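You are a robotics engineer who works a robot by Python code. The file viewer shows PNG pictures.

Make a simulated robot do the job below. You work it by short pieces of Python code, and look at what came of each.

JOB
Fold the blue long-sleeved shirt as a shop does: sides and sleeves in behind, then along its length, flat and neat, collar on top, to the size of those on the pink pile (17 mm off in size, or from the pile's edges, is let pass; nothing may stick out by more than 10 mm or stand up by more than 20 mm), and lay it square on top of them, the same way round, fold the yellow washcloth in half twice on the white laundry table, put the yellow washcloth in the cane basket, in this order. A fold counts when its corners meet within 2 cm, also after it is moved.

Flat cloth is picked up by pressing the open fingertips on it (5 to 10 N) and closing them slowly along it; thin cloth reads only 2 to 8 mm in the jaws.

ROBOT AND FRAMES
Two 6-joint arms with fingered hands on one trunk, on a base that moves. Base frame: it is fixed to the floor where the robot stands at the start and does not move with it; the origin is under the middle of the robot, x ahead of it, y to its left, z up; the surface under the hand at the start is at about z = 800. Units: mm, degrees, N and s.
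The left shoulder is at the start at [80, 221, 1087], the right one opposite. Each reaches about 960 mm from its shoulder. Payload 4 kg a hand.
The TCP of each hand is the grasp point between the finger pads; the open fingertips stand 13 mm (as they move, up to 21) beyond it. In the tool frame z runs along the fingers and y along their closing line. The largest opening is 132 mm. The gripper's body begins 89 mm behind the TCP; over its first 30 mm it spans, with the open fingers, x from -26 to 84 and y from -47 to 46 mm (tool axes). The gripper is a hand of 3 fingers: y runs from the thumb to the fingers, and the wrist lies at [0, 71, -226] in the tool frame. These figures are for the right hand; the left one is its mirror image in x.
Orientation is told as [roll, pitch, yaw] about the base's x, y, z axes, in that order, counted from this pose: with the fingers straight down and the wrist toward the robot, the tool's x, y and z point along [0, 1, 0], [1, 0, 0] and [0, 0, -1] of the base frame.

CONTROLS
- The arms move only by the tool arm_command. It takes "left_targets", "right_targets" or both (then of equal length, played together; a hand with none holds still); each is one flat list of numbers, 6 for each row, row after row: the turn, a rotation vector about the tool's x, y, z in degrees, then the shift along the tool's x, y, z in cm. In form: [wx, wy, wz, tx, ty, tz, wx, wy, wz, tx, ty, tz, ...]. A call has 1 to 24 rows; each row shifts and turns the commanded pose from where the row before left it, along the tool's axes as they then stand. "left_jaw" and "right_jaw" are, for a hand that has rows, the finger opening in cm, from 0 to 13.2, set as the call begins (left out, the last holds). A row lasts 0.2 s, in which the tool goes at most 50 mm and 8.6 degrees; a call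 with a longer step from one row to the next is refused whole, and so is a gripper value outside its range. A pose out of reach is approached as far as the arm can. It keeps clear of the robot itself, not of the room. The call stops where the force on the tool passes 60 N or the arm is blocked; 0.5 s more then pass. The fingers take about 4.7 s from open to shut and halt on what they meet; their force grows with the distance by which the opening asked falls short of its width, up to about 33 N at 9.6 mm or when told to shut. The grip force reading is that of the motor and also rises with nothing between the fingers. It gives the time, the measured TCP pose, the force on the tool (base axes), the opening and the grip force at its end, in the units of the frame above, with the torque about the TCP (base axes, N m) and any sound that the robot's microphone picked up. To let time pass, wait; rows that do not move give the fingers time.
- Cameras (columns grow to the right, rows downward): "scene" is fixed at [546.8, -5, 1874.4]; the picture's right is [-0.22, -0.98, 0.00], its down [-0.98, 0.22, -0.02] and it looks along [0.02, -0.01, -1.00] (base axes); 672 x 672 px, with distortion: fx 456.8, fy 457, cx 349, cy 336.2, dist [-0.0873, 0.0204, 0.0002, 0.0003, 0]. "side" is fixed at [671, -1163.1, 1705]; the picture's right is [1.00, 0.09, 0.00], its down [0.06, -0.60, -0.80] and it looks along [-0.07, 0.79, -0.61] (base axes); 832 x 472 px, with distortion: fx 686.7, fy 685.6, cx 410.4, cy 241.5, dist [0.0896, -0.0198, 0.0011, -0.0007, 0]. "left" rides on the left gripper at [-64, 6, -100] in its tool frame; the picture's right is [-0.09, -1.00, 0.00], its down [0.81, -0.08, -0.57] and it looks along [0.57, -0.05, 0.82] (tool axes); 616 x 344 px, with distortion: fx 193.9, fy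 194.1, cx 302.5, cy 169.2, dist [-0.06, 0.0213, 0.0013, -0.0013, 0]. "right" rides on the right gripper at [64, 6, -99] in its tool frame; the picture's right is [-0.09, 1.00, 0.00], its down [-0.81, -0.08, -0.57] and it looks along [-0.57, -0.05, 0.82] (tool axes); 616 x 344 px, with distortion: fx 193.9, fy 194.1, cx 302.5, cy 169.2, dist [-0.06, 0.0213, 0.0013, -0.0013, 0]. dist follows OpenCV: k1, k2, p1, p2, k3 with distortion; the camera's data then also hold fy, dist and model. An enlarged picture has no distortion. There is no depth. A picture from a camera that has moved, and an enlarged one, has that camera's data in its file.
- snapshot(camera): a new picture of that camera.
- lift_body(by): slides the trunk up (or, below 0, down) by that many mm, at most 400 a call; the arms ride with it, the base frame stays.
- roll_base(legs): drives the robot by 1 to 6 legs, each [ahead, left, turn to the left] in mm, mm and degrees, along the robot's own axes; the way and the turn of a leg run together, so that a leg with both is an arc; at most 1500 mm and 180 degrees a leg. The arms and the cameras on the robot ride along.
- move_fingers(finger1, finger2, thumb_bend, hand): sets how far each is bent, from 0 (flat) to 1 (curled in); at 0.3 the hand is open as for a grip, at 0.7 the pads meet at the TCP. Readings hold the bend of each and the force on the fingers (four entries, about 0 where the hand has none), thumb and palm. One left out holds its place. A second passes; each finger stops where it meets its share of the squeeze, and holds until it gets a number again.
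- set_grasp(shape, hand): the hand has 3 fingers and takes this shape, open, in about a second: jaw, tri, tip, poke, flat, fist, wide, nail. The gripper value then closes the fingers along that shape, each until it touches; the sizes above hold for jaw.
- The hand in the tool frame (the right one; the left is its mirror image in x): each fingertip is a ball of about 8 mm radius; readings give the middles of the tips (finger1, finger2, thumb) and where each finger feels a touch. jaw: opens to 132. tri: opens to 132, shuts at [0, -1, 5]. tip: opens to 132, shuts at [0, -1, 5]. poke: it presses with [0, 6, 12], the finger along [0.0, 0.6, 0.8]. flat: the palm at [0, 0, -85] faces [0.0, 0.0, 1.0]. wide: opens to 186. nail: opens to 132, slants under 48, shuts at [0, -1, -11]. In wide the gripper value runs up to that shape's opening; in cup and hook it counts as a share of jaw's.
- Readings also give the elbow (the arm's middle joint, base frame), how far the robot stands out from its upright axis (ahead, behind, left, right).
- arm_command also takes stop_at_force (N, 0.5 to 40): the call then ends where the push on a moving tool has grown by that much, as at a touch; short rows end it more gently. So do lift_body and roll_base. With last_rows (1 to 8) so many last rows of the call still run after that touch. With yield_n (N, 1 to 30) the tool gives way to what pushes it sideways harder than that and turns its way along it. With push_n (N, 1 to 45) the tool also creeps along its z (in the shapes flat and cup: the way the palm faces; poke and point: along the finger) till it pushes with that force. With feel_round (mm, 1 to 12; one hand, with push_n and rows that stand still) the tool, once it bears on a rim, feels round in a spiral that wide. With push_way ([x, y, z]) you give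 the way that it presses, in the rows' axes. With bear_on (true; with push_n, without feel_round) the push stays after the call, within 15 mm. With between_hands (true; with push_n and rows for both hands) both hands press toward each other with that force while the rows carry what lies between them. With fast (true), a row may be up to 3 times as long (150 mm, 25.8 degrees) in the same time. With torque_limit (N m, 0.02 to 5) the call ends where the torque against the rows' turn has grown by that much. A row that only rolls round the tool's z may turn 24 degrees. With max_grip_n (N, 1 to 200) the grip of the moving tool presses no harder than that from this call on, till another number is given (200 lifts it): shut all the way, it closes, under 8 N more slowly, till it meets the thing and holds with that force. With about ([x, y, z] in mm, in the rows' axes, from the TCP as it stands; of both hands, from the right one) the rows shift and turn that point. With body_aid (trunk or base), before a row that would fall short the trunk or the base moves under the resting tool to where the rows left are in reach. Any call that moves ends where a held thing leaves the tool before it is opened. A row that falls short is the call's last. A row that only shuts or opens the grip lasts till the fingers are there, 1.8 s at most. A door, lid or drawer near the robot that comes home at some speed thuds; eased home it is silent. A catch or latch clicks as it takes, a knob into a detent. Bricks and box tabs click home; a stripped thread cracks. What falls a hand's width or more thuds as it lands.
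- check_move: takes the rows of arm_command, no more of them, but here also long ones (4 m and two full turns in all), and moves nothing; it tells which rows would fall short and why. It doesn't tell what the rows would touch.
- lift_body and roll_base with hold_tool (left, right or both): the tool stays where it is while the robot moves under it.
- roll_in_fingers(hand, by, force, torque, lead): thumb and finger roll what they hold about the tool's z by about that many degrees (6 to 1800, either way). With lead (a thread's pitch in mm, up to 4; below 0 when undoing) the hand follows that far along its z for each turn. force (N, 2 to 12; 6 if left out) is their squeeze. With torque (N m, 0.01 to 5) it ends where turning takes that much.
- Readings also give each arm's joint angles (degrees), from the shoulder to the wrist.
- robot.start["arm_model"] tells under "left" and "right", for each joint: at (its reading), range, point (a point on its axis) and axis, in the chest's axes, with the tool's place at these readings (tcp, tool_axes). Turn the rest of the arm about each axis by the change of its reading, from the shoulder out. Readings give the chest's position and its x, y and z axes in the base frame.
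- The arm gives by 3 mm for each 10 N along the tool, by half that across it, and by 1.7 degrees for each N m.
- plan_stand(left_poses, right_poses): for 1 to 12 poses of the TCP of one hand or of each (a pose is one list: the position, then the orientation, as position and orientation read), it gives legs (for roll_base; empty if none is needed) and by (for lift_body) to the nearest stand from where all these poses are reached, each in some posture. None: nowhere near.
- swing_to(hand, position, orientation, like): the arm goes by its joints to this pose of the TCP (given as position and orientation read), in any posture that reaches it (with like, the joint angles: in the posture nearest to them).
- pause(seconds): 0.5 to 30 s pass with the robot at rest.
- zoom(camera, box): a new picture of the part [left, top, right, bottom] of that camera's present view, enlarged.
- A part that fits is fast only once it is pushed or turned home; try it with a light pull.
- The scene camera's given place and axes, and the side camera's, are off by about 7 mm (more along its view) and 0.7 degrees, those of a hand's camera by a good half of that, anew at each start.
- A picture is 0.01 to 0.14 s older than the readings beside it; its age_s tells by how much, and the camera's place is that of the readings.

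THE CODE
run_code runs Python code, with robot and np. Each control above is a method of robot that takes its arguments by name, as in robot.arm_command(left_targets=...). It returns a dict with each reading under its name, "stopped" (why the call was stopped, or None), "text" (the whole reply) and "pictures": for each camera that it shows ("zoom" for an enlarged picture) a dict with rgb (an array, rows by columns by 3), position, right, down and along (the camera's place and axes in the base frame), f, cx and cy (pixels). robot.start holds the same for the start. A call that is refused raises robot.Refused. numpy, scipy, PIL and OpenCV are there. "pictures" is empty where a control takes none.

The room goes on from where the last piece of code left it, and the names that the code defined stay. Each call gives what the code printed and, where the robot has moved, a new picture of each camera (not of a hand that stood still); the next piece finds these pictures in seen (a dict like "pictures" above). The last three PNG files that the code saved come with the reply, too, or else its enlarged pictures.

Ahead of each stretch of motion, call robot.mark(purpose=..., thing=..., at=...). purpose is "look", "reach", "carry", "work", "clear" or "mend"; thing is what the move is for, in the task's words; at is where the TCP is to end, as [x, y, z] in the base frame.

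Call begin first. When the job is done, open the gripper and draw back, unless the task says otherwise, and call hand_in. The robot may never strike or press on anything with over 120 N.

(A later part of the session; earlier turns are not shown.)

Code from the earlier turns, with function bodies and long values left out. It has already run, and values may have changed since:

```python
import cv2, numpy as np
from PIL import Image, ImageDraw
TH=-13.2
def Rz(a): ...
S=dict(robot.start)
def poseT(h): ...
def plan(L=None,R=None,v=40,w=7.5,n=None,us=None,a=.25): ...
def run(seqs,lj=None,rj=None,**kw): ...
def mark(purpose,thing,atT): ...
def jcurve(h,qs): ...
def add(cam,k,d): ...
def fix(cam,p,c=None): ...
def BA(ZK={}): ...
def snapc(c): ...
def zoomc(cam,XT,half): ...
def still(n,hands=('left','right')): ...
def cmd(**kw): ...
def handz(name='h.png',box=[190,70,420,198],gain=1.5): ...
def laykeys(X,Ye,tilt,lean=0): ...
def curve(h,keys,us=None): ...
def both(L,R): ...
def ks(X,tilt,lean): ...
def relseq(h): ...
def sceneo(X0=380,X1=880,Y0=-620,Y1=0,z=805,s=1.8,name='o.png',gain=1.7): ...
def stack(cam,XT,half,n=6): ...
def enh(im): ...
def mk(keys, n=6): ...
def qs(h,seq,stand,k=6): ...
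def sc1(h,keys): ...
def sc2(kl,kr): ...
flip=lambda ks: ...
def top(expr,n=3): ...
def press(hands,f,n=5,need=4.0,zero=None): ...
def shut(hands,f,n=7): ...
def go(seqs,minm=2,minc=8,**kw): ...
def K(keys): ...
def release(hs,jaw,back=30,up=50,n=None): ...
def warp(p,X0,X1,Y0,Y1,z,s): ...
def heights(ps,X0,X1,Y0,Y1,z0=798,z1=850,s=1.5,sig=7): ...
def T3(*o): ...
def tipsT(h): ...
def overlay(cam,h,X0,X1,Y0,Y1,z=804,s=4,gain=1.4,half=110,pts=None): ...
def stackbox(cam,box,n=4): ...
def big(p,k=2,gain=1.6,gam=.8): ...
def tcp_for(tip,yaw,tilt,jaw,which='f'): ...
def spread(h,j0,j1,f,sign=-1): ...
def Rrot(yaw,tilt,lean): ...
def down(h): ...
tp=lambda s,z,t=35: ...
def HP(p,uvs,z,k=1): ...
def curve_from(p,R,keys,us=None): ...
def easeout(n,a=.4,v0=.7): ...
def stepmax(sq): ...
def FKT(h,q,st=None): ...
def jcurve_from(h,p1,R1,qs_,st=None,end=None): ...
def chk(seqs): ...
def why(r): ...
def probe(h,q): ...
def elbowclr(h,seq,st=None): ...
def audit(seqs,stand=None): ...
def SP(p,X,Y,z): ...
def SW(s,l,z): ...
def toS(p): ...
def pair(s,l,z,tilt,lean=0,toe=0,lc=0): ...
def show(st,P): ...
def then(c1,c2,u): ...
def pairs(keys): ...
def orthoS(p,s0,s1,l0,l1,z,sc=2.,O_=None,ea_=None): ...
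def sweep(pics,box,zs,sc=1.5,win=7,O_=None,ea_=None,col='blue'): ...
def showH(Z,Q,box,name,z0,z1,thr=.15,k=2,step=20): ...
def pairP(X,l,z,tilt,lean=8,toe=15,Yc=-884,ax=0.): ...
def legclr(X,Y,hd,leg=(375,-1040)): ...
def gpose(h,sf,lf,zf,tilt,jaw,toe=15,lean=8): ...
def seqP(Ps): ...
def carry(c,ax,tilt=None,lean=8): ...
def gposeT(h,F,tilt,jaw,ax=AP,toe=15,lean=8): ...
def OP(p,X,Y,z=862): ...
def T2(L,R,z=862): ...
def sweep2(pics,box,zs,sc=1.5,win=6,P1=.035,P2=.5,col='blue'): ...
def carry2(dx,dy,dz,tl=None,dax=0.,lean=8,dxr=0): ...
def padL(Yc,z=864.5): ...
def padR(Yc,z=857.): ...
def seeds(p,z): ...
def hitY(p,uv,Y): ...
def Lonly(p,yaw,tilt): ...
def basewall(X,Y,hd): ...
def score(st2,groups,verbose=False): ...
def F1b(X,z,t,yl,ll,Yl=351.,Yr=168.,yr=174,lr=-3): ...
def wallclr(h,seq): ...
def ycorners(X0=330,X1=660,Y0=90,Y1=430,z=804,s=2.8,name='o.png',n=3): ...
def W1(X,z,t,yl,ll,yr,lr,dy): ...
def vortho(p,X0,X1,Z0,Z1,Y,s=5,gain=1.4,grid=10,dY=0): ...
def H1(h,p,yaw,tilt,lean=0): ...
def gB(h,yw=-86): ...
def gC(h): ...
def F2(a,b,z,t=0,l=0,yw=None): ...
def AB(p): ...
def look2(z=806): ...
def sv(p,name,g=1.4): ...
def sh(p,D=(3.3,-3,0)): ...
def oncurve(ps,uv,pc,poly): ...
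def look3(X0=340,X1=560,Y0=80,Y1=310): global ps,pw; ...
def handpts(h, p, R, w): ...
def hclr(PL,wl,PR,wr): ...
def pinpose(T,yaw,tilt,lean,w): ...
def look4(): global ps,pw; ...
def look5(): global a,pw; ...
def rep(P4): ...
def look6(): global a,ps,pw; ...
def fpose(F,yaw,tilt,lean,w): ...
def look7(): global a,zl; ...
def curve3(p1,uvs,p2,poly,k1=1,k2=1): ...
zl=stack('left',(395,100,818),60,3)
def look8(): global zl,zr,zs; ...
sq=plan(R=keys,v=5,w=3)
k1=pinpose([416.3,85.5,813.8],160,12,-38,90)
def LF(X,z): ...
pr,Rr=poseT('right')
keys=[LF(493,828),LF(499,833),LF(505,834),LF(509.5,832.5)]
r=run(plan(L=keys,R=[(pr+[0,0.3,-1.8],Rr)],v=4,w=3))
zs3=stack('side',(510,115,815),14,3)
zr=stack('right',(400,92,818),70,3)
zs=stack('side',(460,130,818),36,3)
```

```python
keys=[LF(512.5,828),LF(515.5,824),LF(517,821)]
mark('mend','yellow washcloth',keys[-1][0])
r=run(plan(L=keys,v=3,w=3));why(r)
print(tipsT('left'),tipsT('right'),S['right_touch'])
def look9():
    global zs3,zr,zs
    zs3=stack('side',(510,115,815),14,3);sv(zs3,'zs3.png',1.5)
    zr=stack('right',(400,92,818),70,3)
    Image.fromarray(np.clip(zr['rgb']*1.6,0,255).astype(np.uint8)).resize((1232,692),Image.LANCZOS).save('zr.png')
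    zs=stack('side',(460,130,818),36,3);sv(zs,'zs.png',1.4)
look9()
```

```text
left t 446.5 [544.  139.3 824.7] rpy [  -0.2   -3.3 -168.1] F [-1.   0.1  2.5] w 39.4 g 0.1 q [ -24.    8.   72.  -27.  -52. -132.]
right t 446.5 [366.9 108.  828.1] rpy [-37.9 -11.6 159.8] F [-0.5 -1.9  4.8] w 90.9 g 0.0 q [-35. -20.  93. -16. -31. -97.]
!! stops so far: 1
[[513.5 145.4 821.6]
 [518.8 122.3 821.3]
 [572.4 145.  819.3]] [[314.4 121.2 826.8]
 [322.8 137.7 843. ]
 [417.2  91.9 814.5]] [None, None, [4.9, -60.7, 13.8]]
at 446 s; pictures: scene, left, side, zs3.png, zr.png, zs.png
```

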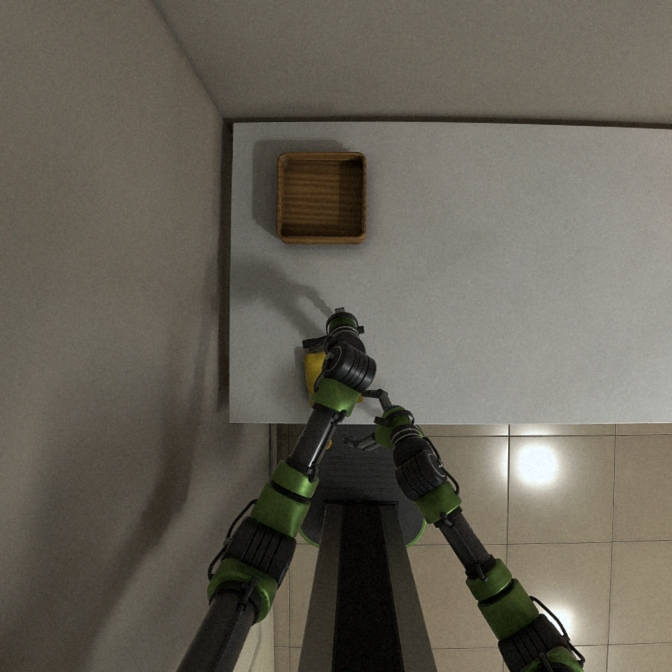

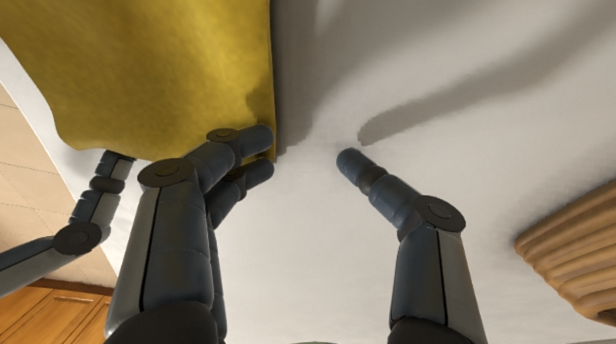

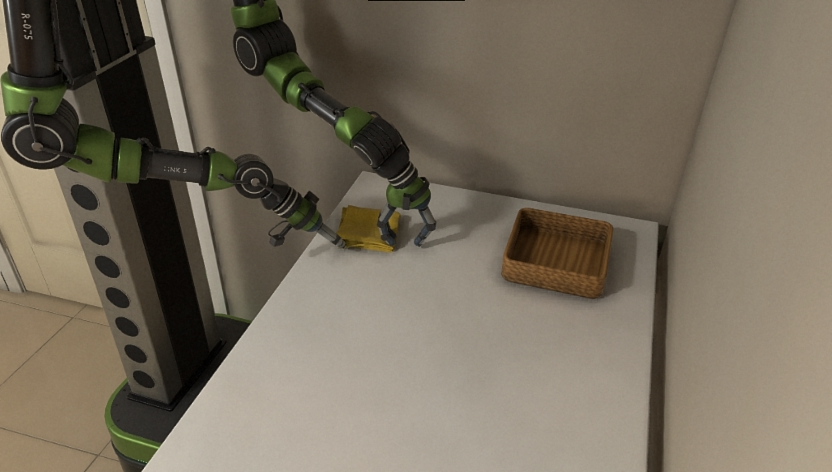

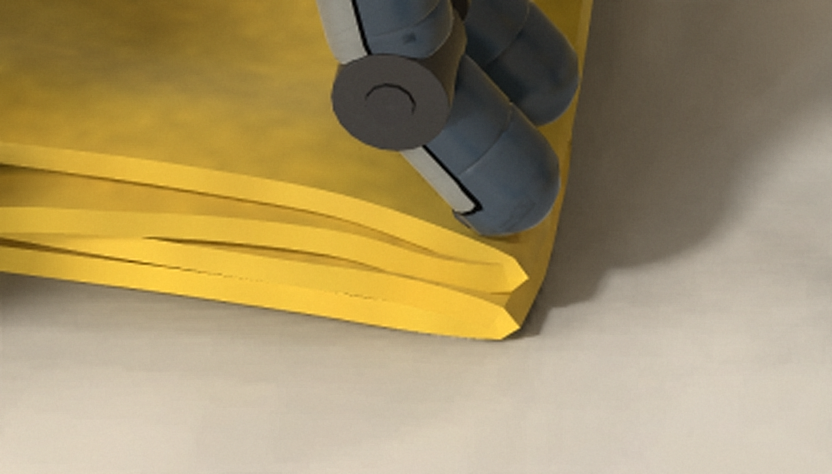

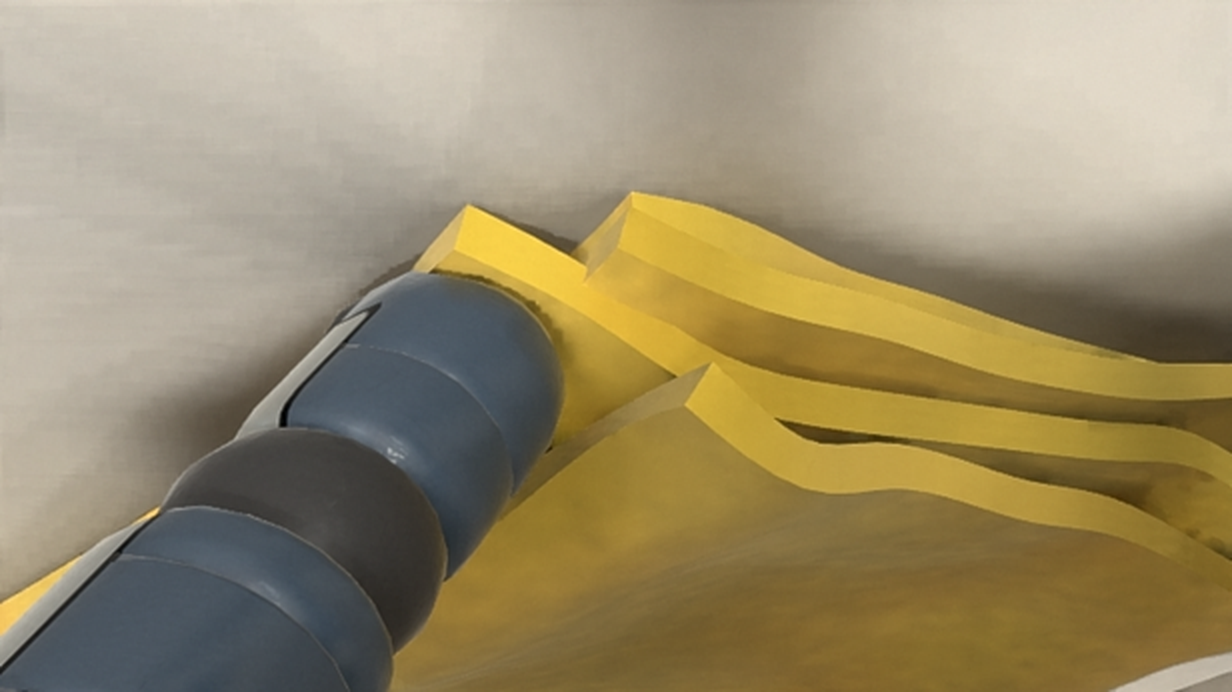

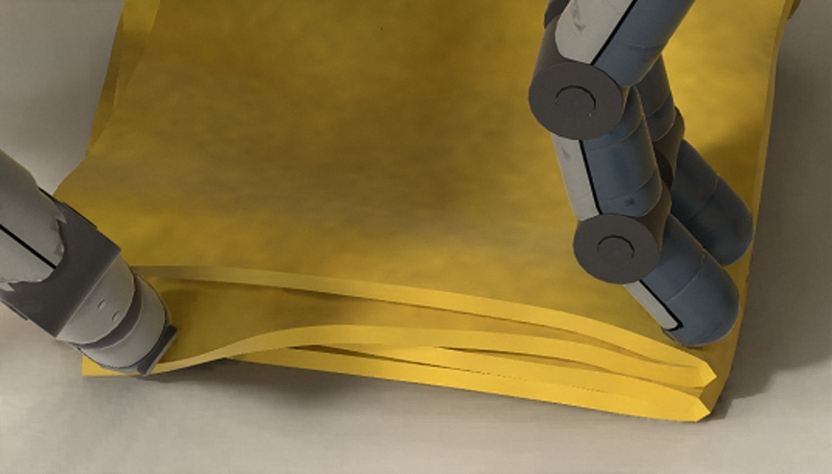

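```python
keysR=[pinpose(k,160,12,-38,90) for k in([417,91,820],[414,84,828],[404,66,838])]
mark('mend','yellow washcloth',LF(516.5,818.5)[0])
r=run(plan(L=[LF(516.5,818.5)],v=2,w=3));why(r)
mark('clear','yellow washcloth',keysR[-1][0])
r=run(plan(R=keysR,v=8,w=3));why(r)
print(tipsT('left'),tipsT('right'))
look8()
```

```text
left t 447.5 [543.6 139.  823.1] rpy [  -0.1   -3.  -168.2] F [-1.3 -0.3  4.8] w 38.1 g 0.0 q [ -24.    8.   72.  -28.  -52. -131.]
right t 447.5 [366.9 108.  828.1] rpy [-37.9 -11.6 159.8] F [ 0.3 -2.2  4.2] w 90.9 g 0.0 q [-35. -20.  93. -16. -31. -97.]
!! stops so far: 1
left t 449.5 [543.9 139.2 823. ] rpy [  -0.1   -3.  -168.1] F [-1.3 -0.5  4.8] w 38.4 g 0.1 q [ -24.    8.   72.  -27.  -52. -131.]
right t 449.5 [354.3  81.8 851.3] rpy [-38.  -12.6 159.8] F [ 0.6 -0.4  0.4] w 90.9 g 0.0 q [ -30.  -24.  100.   -8.  -33. -107.]
!! stops so far: 1
[[514.2 145.6 819.5]
 [518.7 122.1 819.4]
 [572.4 144.9 817.8]] [[301.7  95.  850.9]
 [310.4 111.3 867.1]
 [404.3  65.7 836.7]]
at 450 s; pictures: scene, right, side, zr.png, zl.png, zs.png
```

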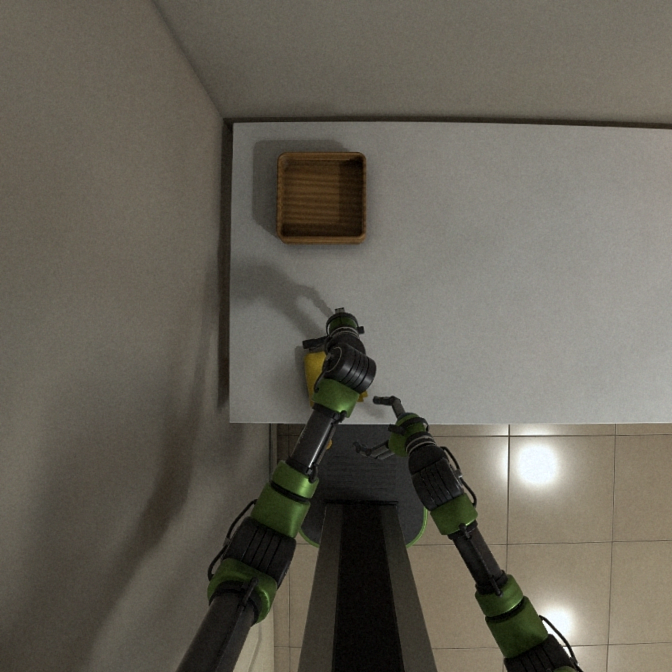

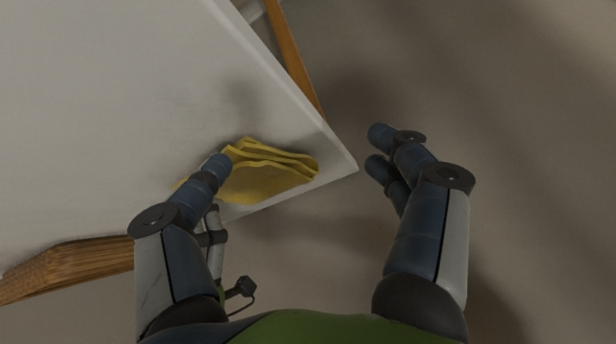

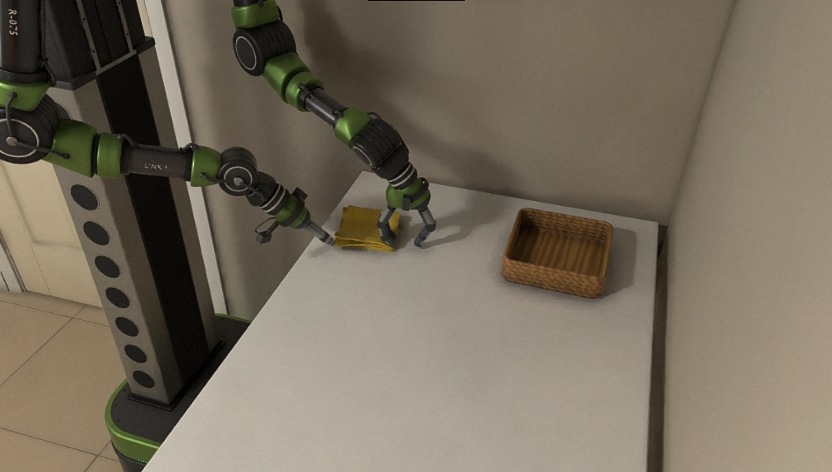

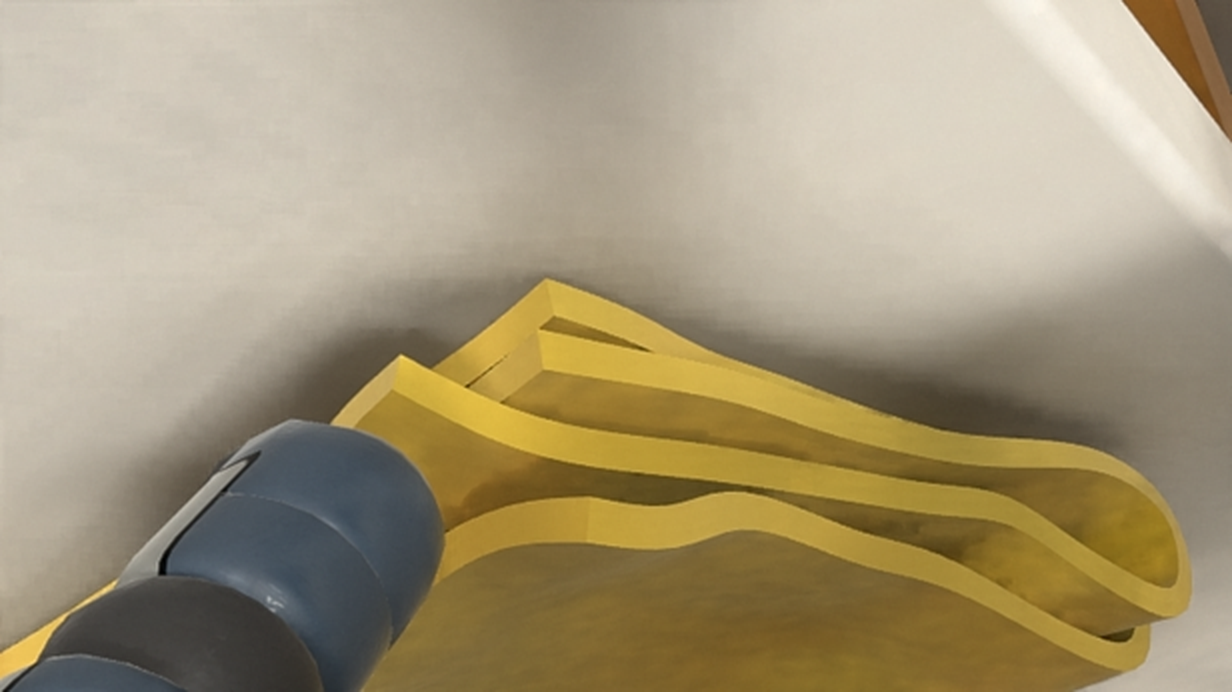

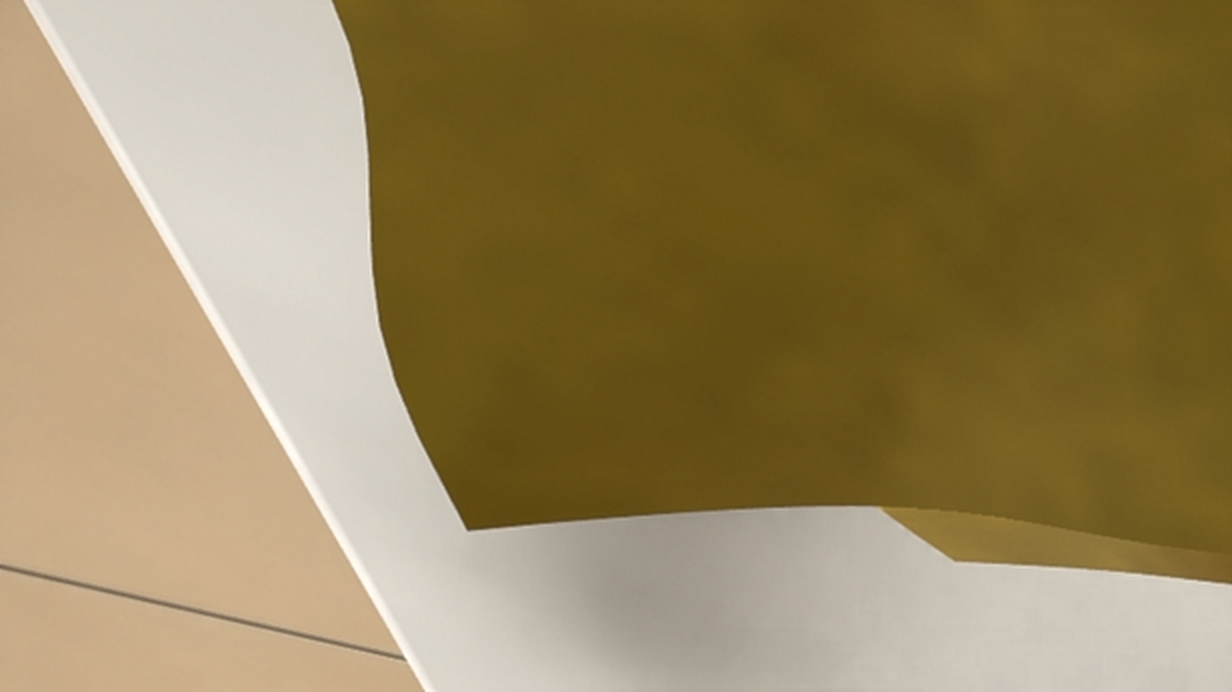

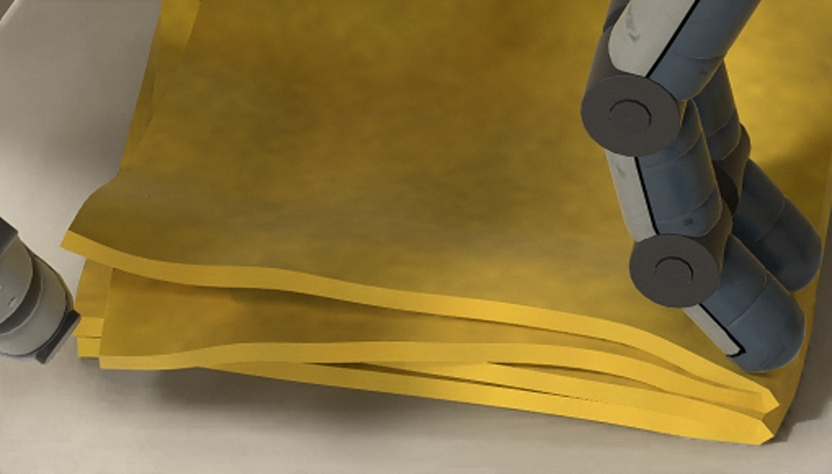

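```python
print('top',T3((zl,(234,265)),(zr,(293,271))), T3((zl,(234,265)),(sh(zs),(68,231))))
print('inner',T3((zl,(478,280.5)),(zr,(198,196.5))), T3((zl,(478,280.5)),(sh(zs),(100,356))))
print('2nd',T3((sh(zs),(76,317)),(zr,(271,185))),[HP(sh(zs),[(76,317)],z) for z in(809,811,813)],[HP(zr,[(542,370)],z,2) for z in(809,811,813)])
print('bot',T3((sh(zs),(78,338)),(zr,(277,158))),[HP(sh(zs),[(78,357)],z) for z in(800.7,802)],[HP(zr,[(547,279)],z,2) for z in(800.7,802)])
```

```text
top (array([401.2,  96.3, 831.8]), np.float64(0.4)) (array([400.1,  95.1, 830. ]), np.float64(1.1))
inner (array([410.8,  85.4, 814.4]), np.float64(0.2)) (array([410. ,  84. , 812.5]), np.float64(1.0))
2nd (array([401.6,  94.4, 812.2]), np.float64(1.2)) [array([[400.5,  96.3, 809. ]]), array([[401.7,  93.9, 811. ]]), array([[402.8,  91.5, 813. ]])] [array([[406. , 101.6, 809. ]]), array([[403.8,  98.5, 811. ]]), array([[401.7,  95.5, 813. ]])]
bot (array([400.6,  96.9, 805.6]), np.float64(1.3)) [array([[400.8,  95.5, 800.7]]), array([[401.6,  93.9, 802. ]])] [array([[401.9, 100.1, 800.7]]), array([[400.7,  98.3, 802. ]])]
at 450 s; pictures: none, as the robot has not moved
```

```python
print('near edge top surface')
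zlnear=[(468,530),(430,460),(400,390),(380,325),(372,260),(369,160),(362,95),(350,45),(332,0)]
curve3(zr,[(587,542),(630,547),(670,548),(705,540),(740,530),(780,535),(830,552),(880,568),(930,582),(980,608),(1040,642),(1100,668)],zl,zlnear,2,2)
print('right edge')
zlr=[(468,530),(600,519),(750,509),(860,506),(950,511),(1030,522),(1120,540),(1232,553)]
curve3(sh(zs),[(68,231),(100,244),(140,258),(180,265),(230,267),(280,269),(330,281),(390,293),(450,300)],zl,zlr,1,2)
print('inner right edge')
curve3(sh(zs),[(100,356),(150,356),(200,352),(250,345),(330,342)],zl,[(956,561),(1100,571),(1232,583)],1,2)
zq=stack('side',(415,115,822),14,4);sv(zq,'zs.png',1.6)
zq2=stack('right',(402,110,822),45,4);Image.fromarray(np.clip(zq2['rgb']*1.8,0,255).astype(np.uint8)).resize((1232,692),Image.LANCZOS).save('zr.png')
zq3=stack('left',(425,130,822),90,4);g=zq3['rgb'][...,:2].mean(-1);g=np.clip((g-55)*4.5,0,255).astype(np.uint8);Image.fromarray(g).resize((1232,692),Image.LANCZOS).save('zl.png')
```

```text
near edge top surface
(587, 542) [401.2  95.8 831.8] 8.2
(630, 547) [400.5 101.6 831.5] 1.9
(670, 548) [399.7 107.4 830.7] 1.1
(705, 540) [399.1 113.3 828.8] 1.1
(740, 530) [398.9 120.6 826.2] 1.5
(780, 535) [398.3 128.1 825.5] 15.8
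(830, 552) [395.4 133.4 827.7] 112.2
(880, 568) [391.5 136.8 830.7] 221.3
(930, 582) [386.7 138.6 834.1] 341.6
(980, 608) [381.5 138.  839.5] 489.4
(1040, 642) [373.9 132.8 847.4] 689.0
(1100, 668) [364.5 121.3 855.5] 881.0
right edge
(68, 231) [400.6  95.1 829. ] 1.5
(100, 244) [406.2  96.2 826.8] 1.1
(140, 258) [413.1  97.8 824.3] 1.2
(180, 265) [420.1  99.4 823.4] 0.8
(230, 267) [429.  101.1 823.9] 0.6
(280, 269) [437.8 102.9 824.5] 1.3
(330, 281) [446.5 104.9 822.6] 62.9
(390, 293) [457.  107.2 820.9] 153.6
(450, 300) [467.2 110.3 819.8] 237.6
inner right edge
(100, 356) [410.8  83.7 811.9] 0.4
(150, 356) [419.4  86.3 812.3] 0.4
(200, 352) [427.9  89.  813.4] 0.6
(250, 345) [435.9  92.7 814.4] 40.5
(330, 342) [449.1  97.8 814.7] 131.5
at 450 s; pictures: zs.png, zr.png, zl.png
```

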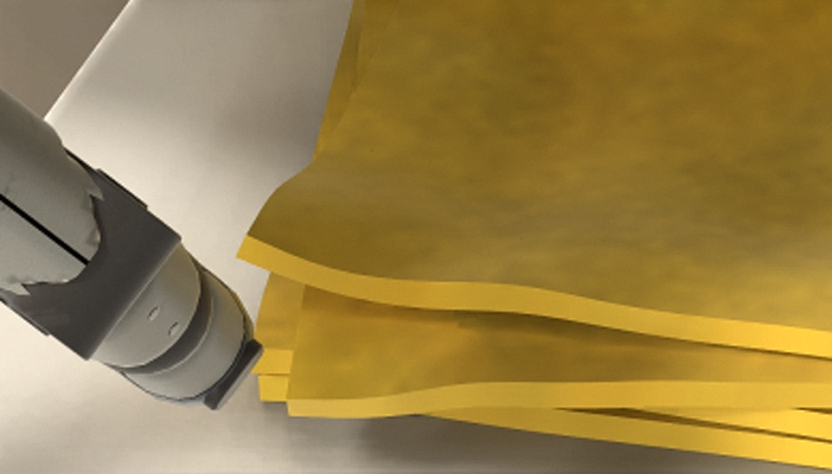

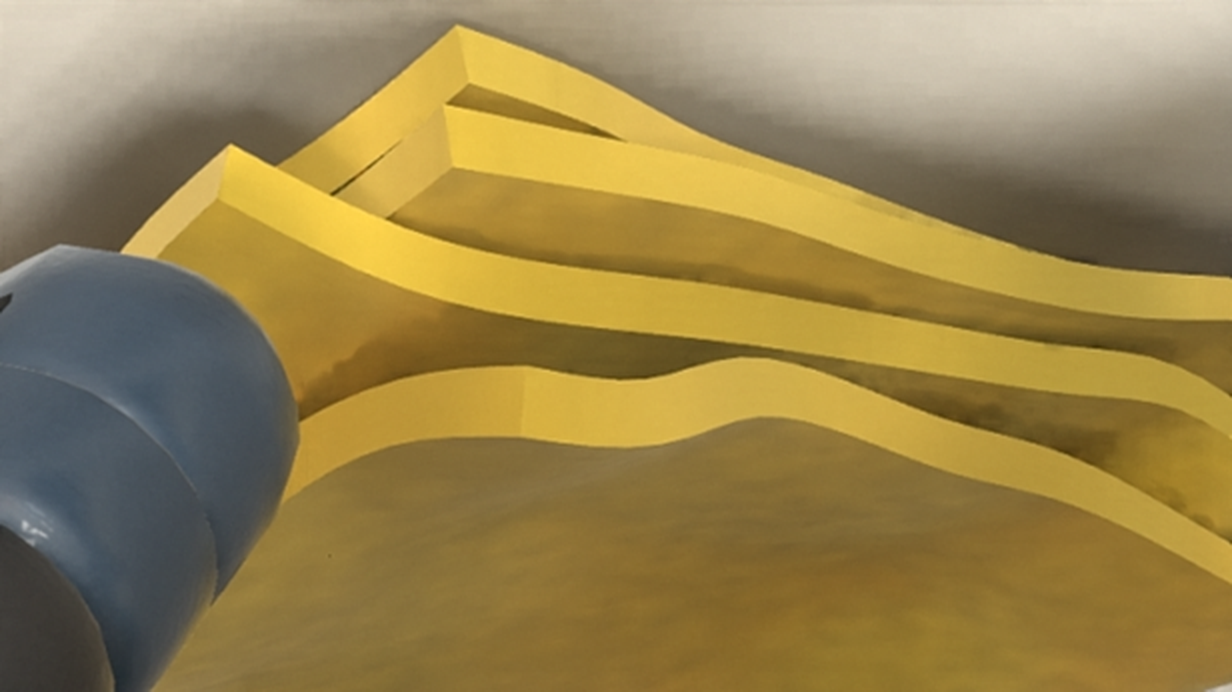

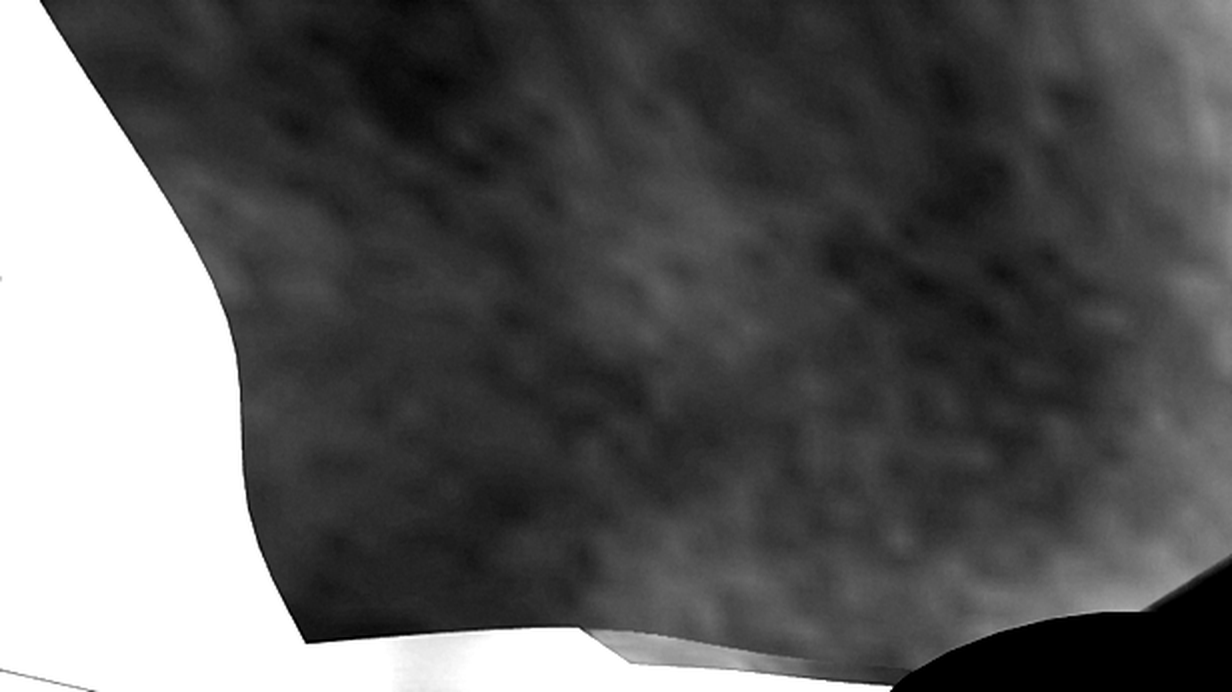

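```python
def RT(k): return pinpose(k,160,12,-38,90)
keys=[RT(k) for k in([397,80,845],[394.7,91,843],[395,92,834],[395.5,92.5,825],[397.5,93.7,823.2],[401,96,823.8],[405.6,99,825.3])]
print(hclr(poseT('left'),38,RT([418,107,825]),90))
mark('mend','yellow washcloth',keys[-1][0])
sq=plan(R=keys,v=6,w=3);chk(sq)
r=run(sq);why(r)
print(tipsT('right'))
def look10():
    global zq,zq2,zq3
    zq=stack('side',(430,115,824),20,3);sv(zq,'zs.png',1.6)
    zq2=stack('right',(405,112,824),55,3);Image.fromarray(np.clip(zq2['rgb']*1.8,0,255).astype(np.uint8)).resize((1232,692),Image.LANCZOS).save('zr.png')
    zq3=stack('left',(420,110,824),70,3);Image.fromarray(np.clip(zq3['rgb']*1.6,0,255).astype(np.uint8)).resize((1232,692),Image.LANCZOS).save('zl.png')
look10()
```

```text
Traceback (most recent call last):
  File "code258", line 4, in <module>
    print(hclr(poseT('left'),38,RT([418,107,825]),90))
               ~~~~~^^^^^^^^
  File "code14", line 9, in poseT
    p,R=poseB(h);return B2T(p),RT.T@R
                        ~~~^^^
  File "code3", line 7, in B2T
    def B2T(p): return np.array(p,float)@RT
                       ~~~~~~~~~~~~~~~~~^~~
ValueError: matmul: Input operand 1 does not have enough dimensions (has 0, gufunc core with signature (n?,k),(k,m?)->(n?,m?) requires 1)
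at 450 s; pictures: none, as the robot has not moved
```

```python
RT=Rz(TH)
print(poseT('left')[0],tipsT('right')[2])
assert np.linalg.norm(poseT('left')[0]-[543.9,139.2,823])<1
def RTH(k): return pinpose(k,160,12,-38,90)
keys=[RTH(k) for k in([397,80,845],[394.7,91,843],[395,92,834],[395.5,92.5,825],[397.5,93.7,823.2],[401,96,823.8],[405.6,99,825.3])]
print(hclr(poseT('left'),38,RTH([418,107,825]),90))
mark('mend','yellow washcloth',keys[-1][0])
sq=plan(R=keys,v=6,w=3);chk(sq)
r=run(sq);why(r)
print(tipsT('right'))
def look10():
    global zq,zq2,zq3
    zq=stack('side',(430,115,824),20,3);sv(zq,'zs.png',1.6)
    zq2=stack('right',(405,112,824),55,3);Image.fromarray(np.clip(zq2['rgb']*1.8,0,255).astype(np.uint8)).resize((1232,692),Image.LANCZOS).save('zr.png')
    zq3=stack('left',(420,110,824),70,3);Image.fromarray(np.clip(zq3['rgb']*1.6,0,255).astype(np.uint8)).resize((1232,692),Image.LANCZOS).save('zl.png')
look10()
```

```text
[543.9 139.2 823. ] [404.3  65.7 836.7]
(np.float64(58.6), (6, 2))
every row is in reach
right fingertips at the last pose, as now bent (base frame): [[323.0, 55.0, 838.0], [336.0, 69.0, 854.0], [417.0, 4.0, 825.0]]
left t 453.1 [543.8 139.1 823.1] rpy [  -0.1   -3.  -168.1] F [-1.1 -0.4  4.7] w 38.1 g 0.1 q [ -24.    8.   72.  -27.  -52. -131.]
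right t 453.1 [354.7 114.5 838.7] rpy [-38.1 -12.1 160.3] F [-0.2 -1.1  0. ] w 90.9 g 0.1 q [-38. -21.  96. -17. -33. -94.]
!! stops so far: 1
[[302.1 127.3 837.8]
 [310.4 143.7 854.1]
 [405.   98.8 824.6]]
at 453 s; pictures: scene, right, side, zs.png, zr.png, zl.png
```

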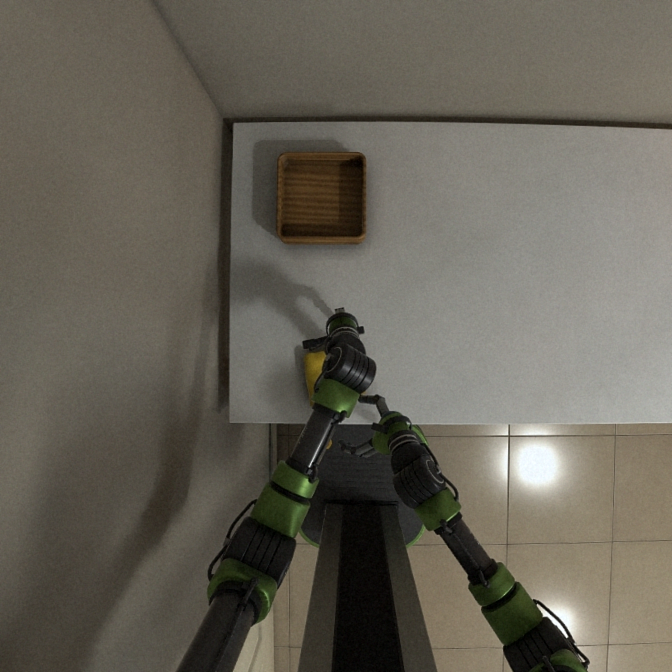

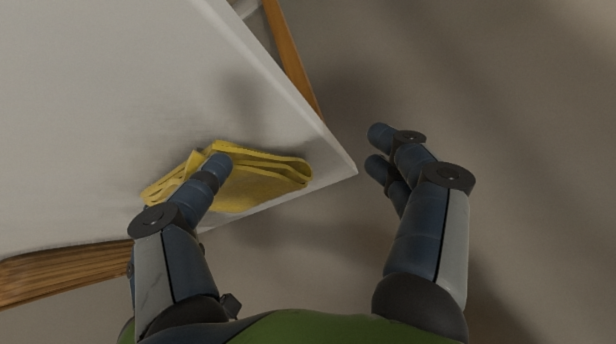

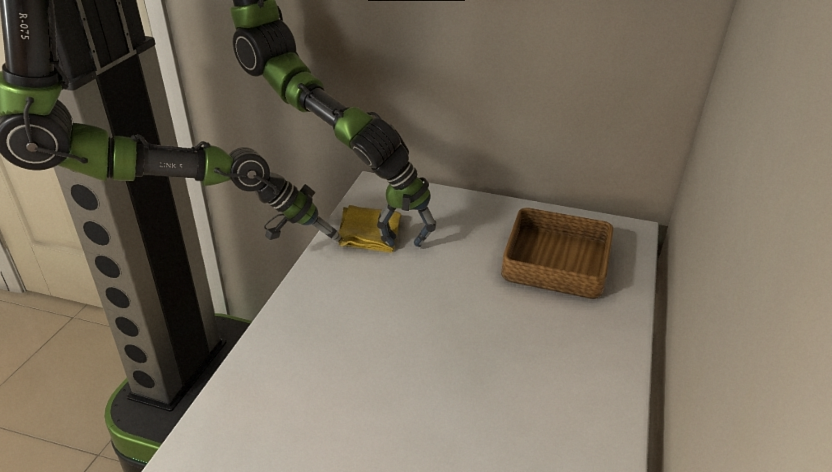

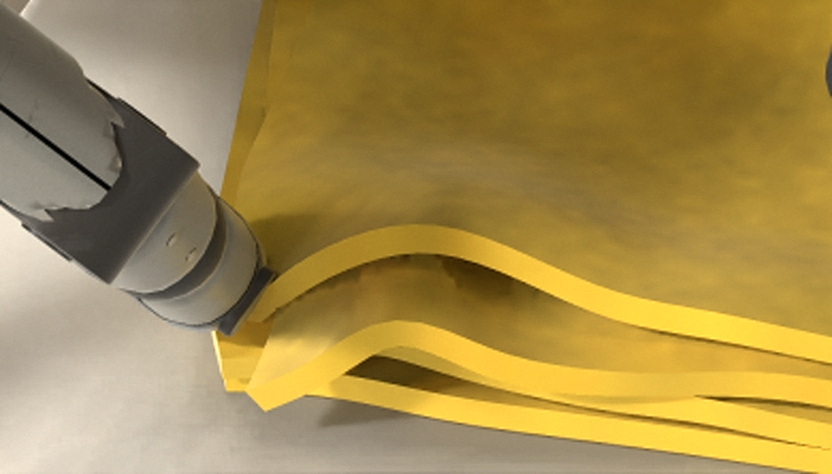

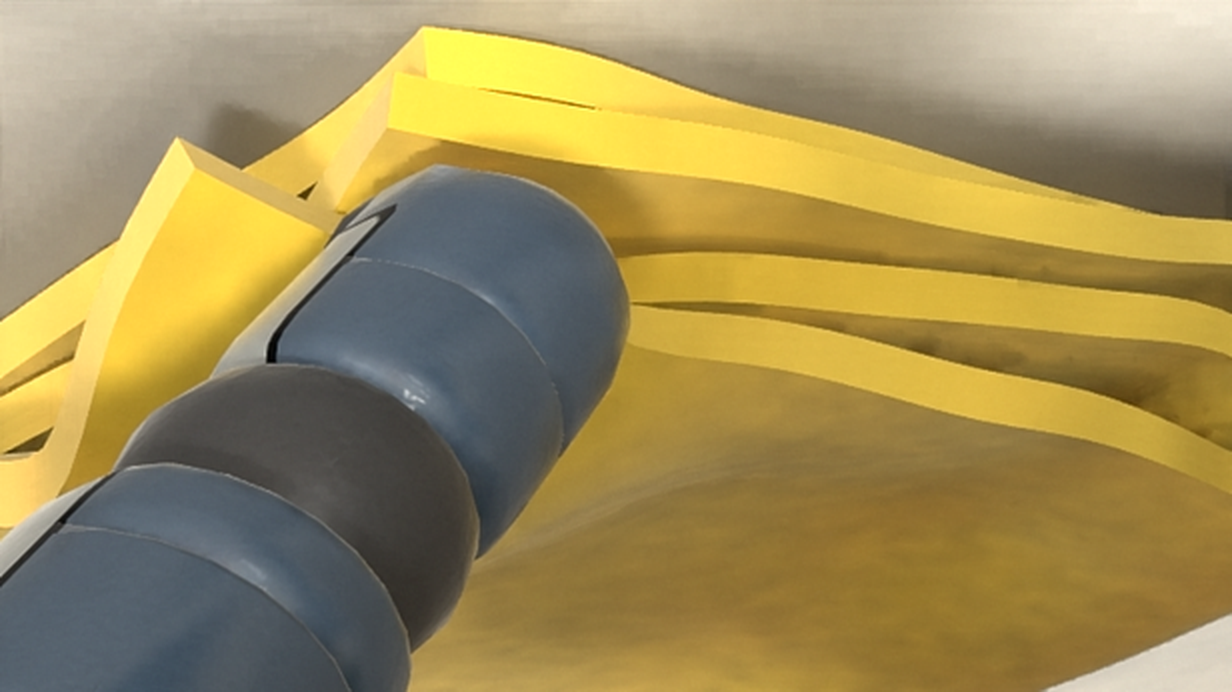

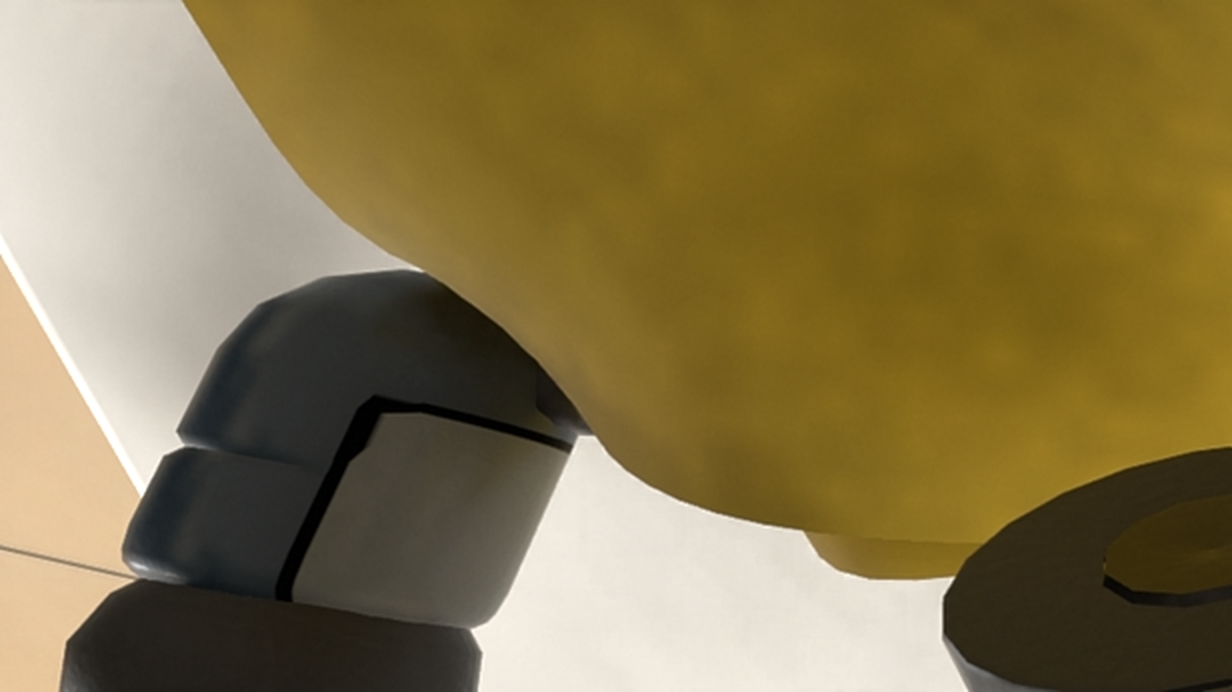

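```python
keys=[RTH(k) for k in([407,100,829],[409.5,101.5,831.5])]
mark('mend','yellow washcloth',keys[-1][0])
r=run(plan(R=keys,v=4,w=3));why(r)
print(tipsT('right'))
look10()
```

```text
left t 454.1 [543.9 139.2 823. ] rpy [  -0.1   -3.  -168.1] F [-0.9 -0.5  4.7] w 38.7 g 0.1 q [ -24.    8.   72.  -27.  -52. -131.]
right t 454.1 [360.3 117.5 846.3] rpy [-37.9 -11.7 159.9] F [-0.  -0.7  0. ] w 90.9 g 0.0 q [-38. -21.  97. -18. -35. -94.]
!! stops so far: 1
[[307.7 130.6 845.1]
 [316.1 147.  861.3]
 [410.5 101.4 832.6]]
at 454 s; pictures: scene, right, side, zs.png, zr.png, zl.png
```

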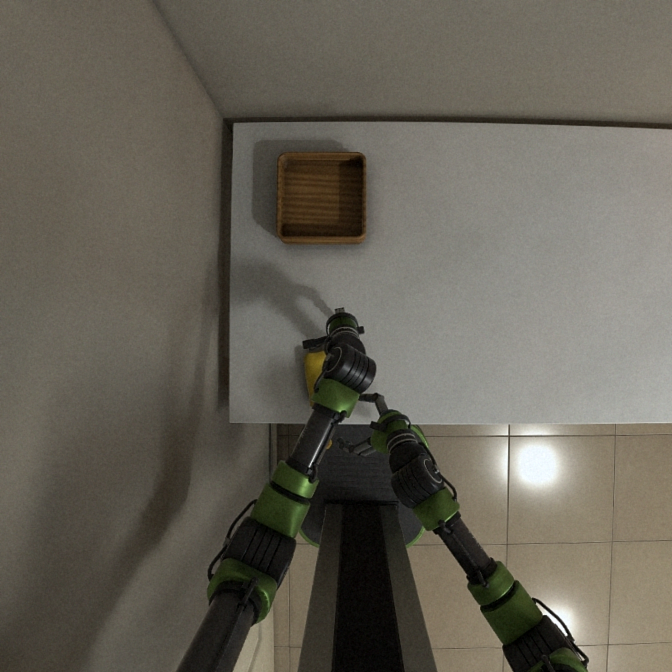

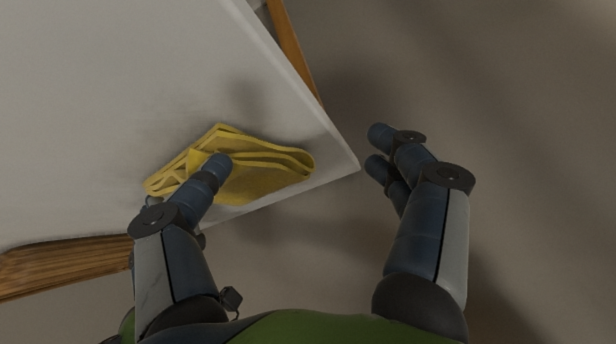

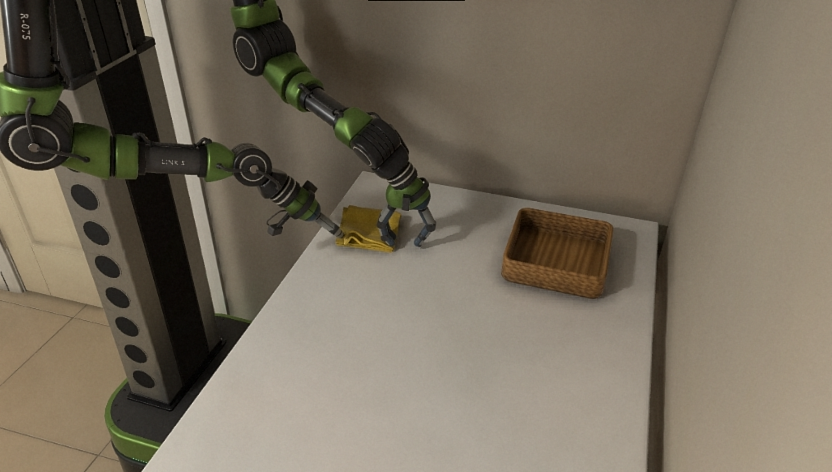

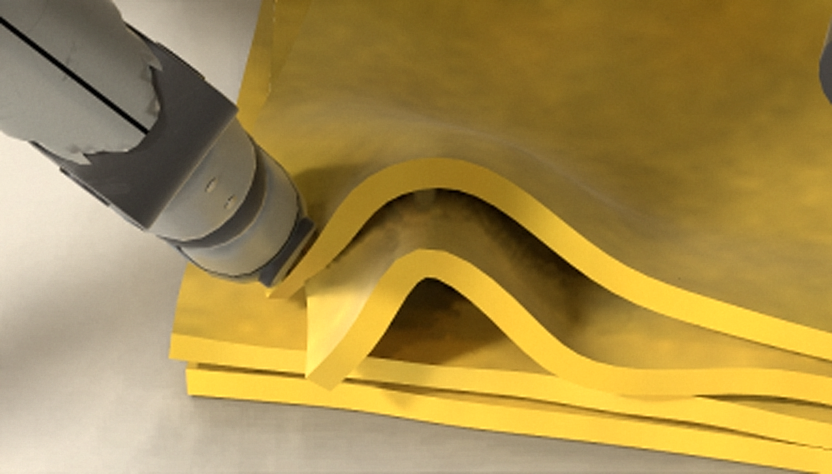

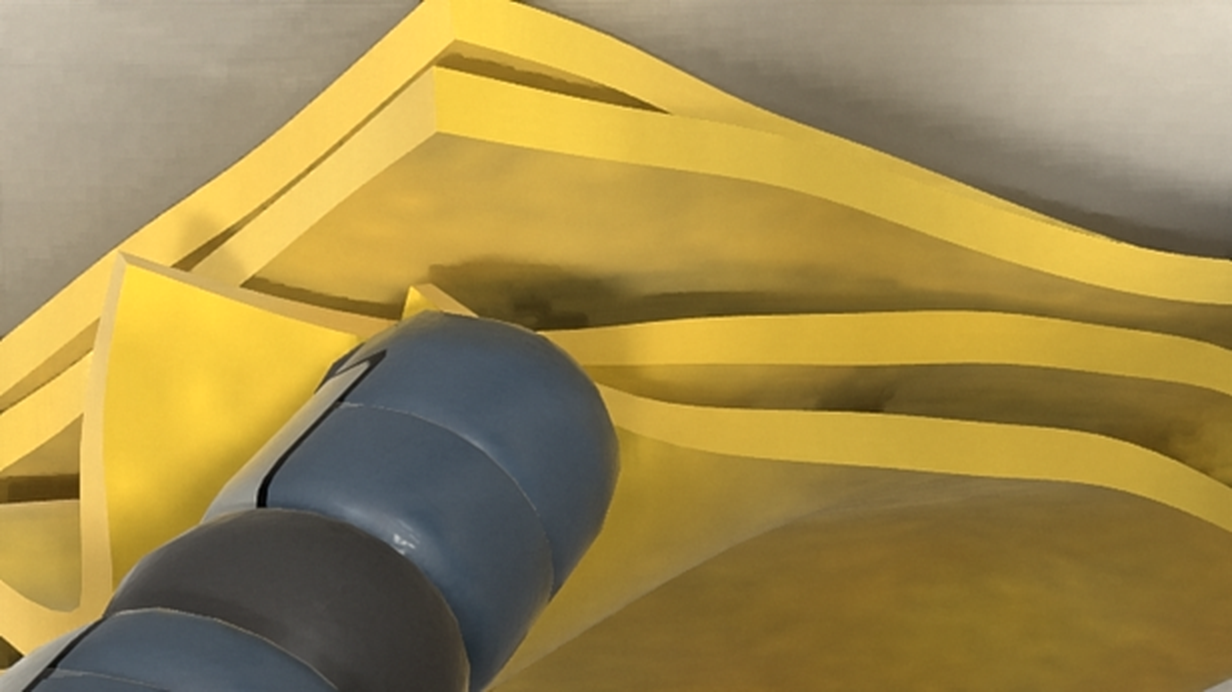

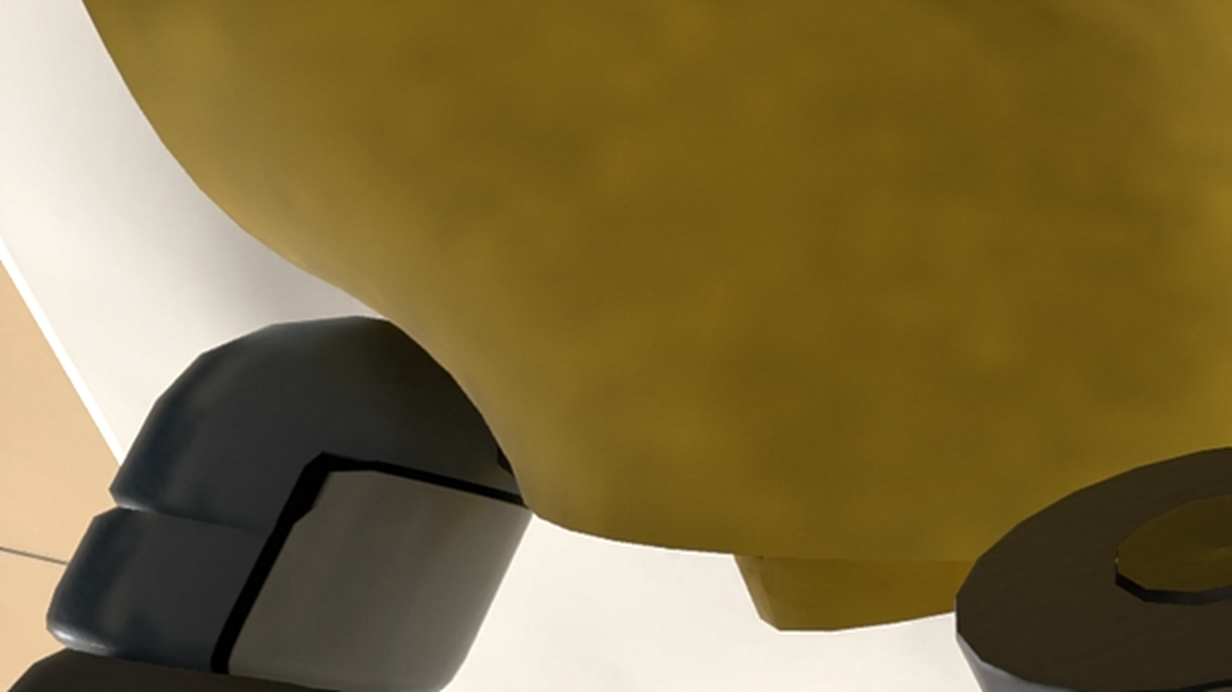

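```python
keys=[RTH(k) for k in([403,97,828],[395,92,826],[388,86,828],[386,72,836])]
mark('clear','yellow washcloth',keys[-1][0])
r=run(plan(R=keys,v=6,w=3));why(r)
print(tipsT('right'))
look8()
```

```text
left t 456.7 [543.9 139.2 822.9] rpy [  -0.1   -3.  -168.1] F [-0.9 -0.5  4.7] w 38.7 g 0.0 q [ -24.    8.   72.  -27.  -52. -131.]
right t 456.7 [335.6  87.8 850.6] rpy [-38.2 -12.4 159.9] F [ 0.7 -0.   0.2] w 90.9 g 0.1 q [-35. -26. 101. -14. -33. -99.]
!! stops so far: 1
[[283.1 100.9 850. ]
 [291.6 117.2 866.3]
 [385.7  71.7 836.2]]
at 457 s; pictures: scene, right, side, zr.png, zl.png, zs.png
```

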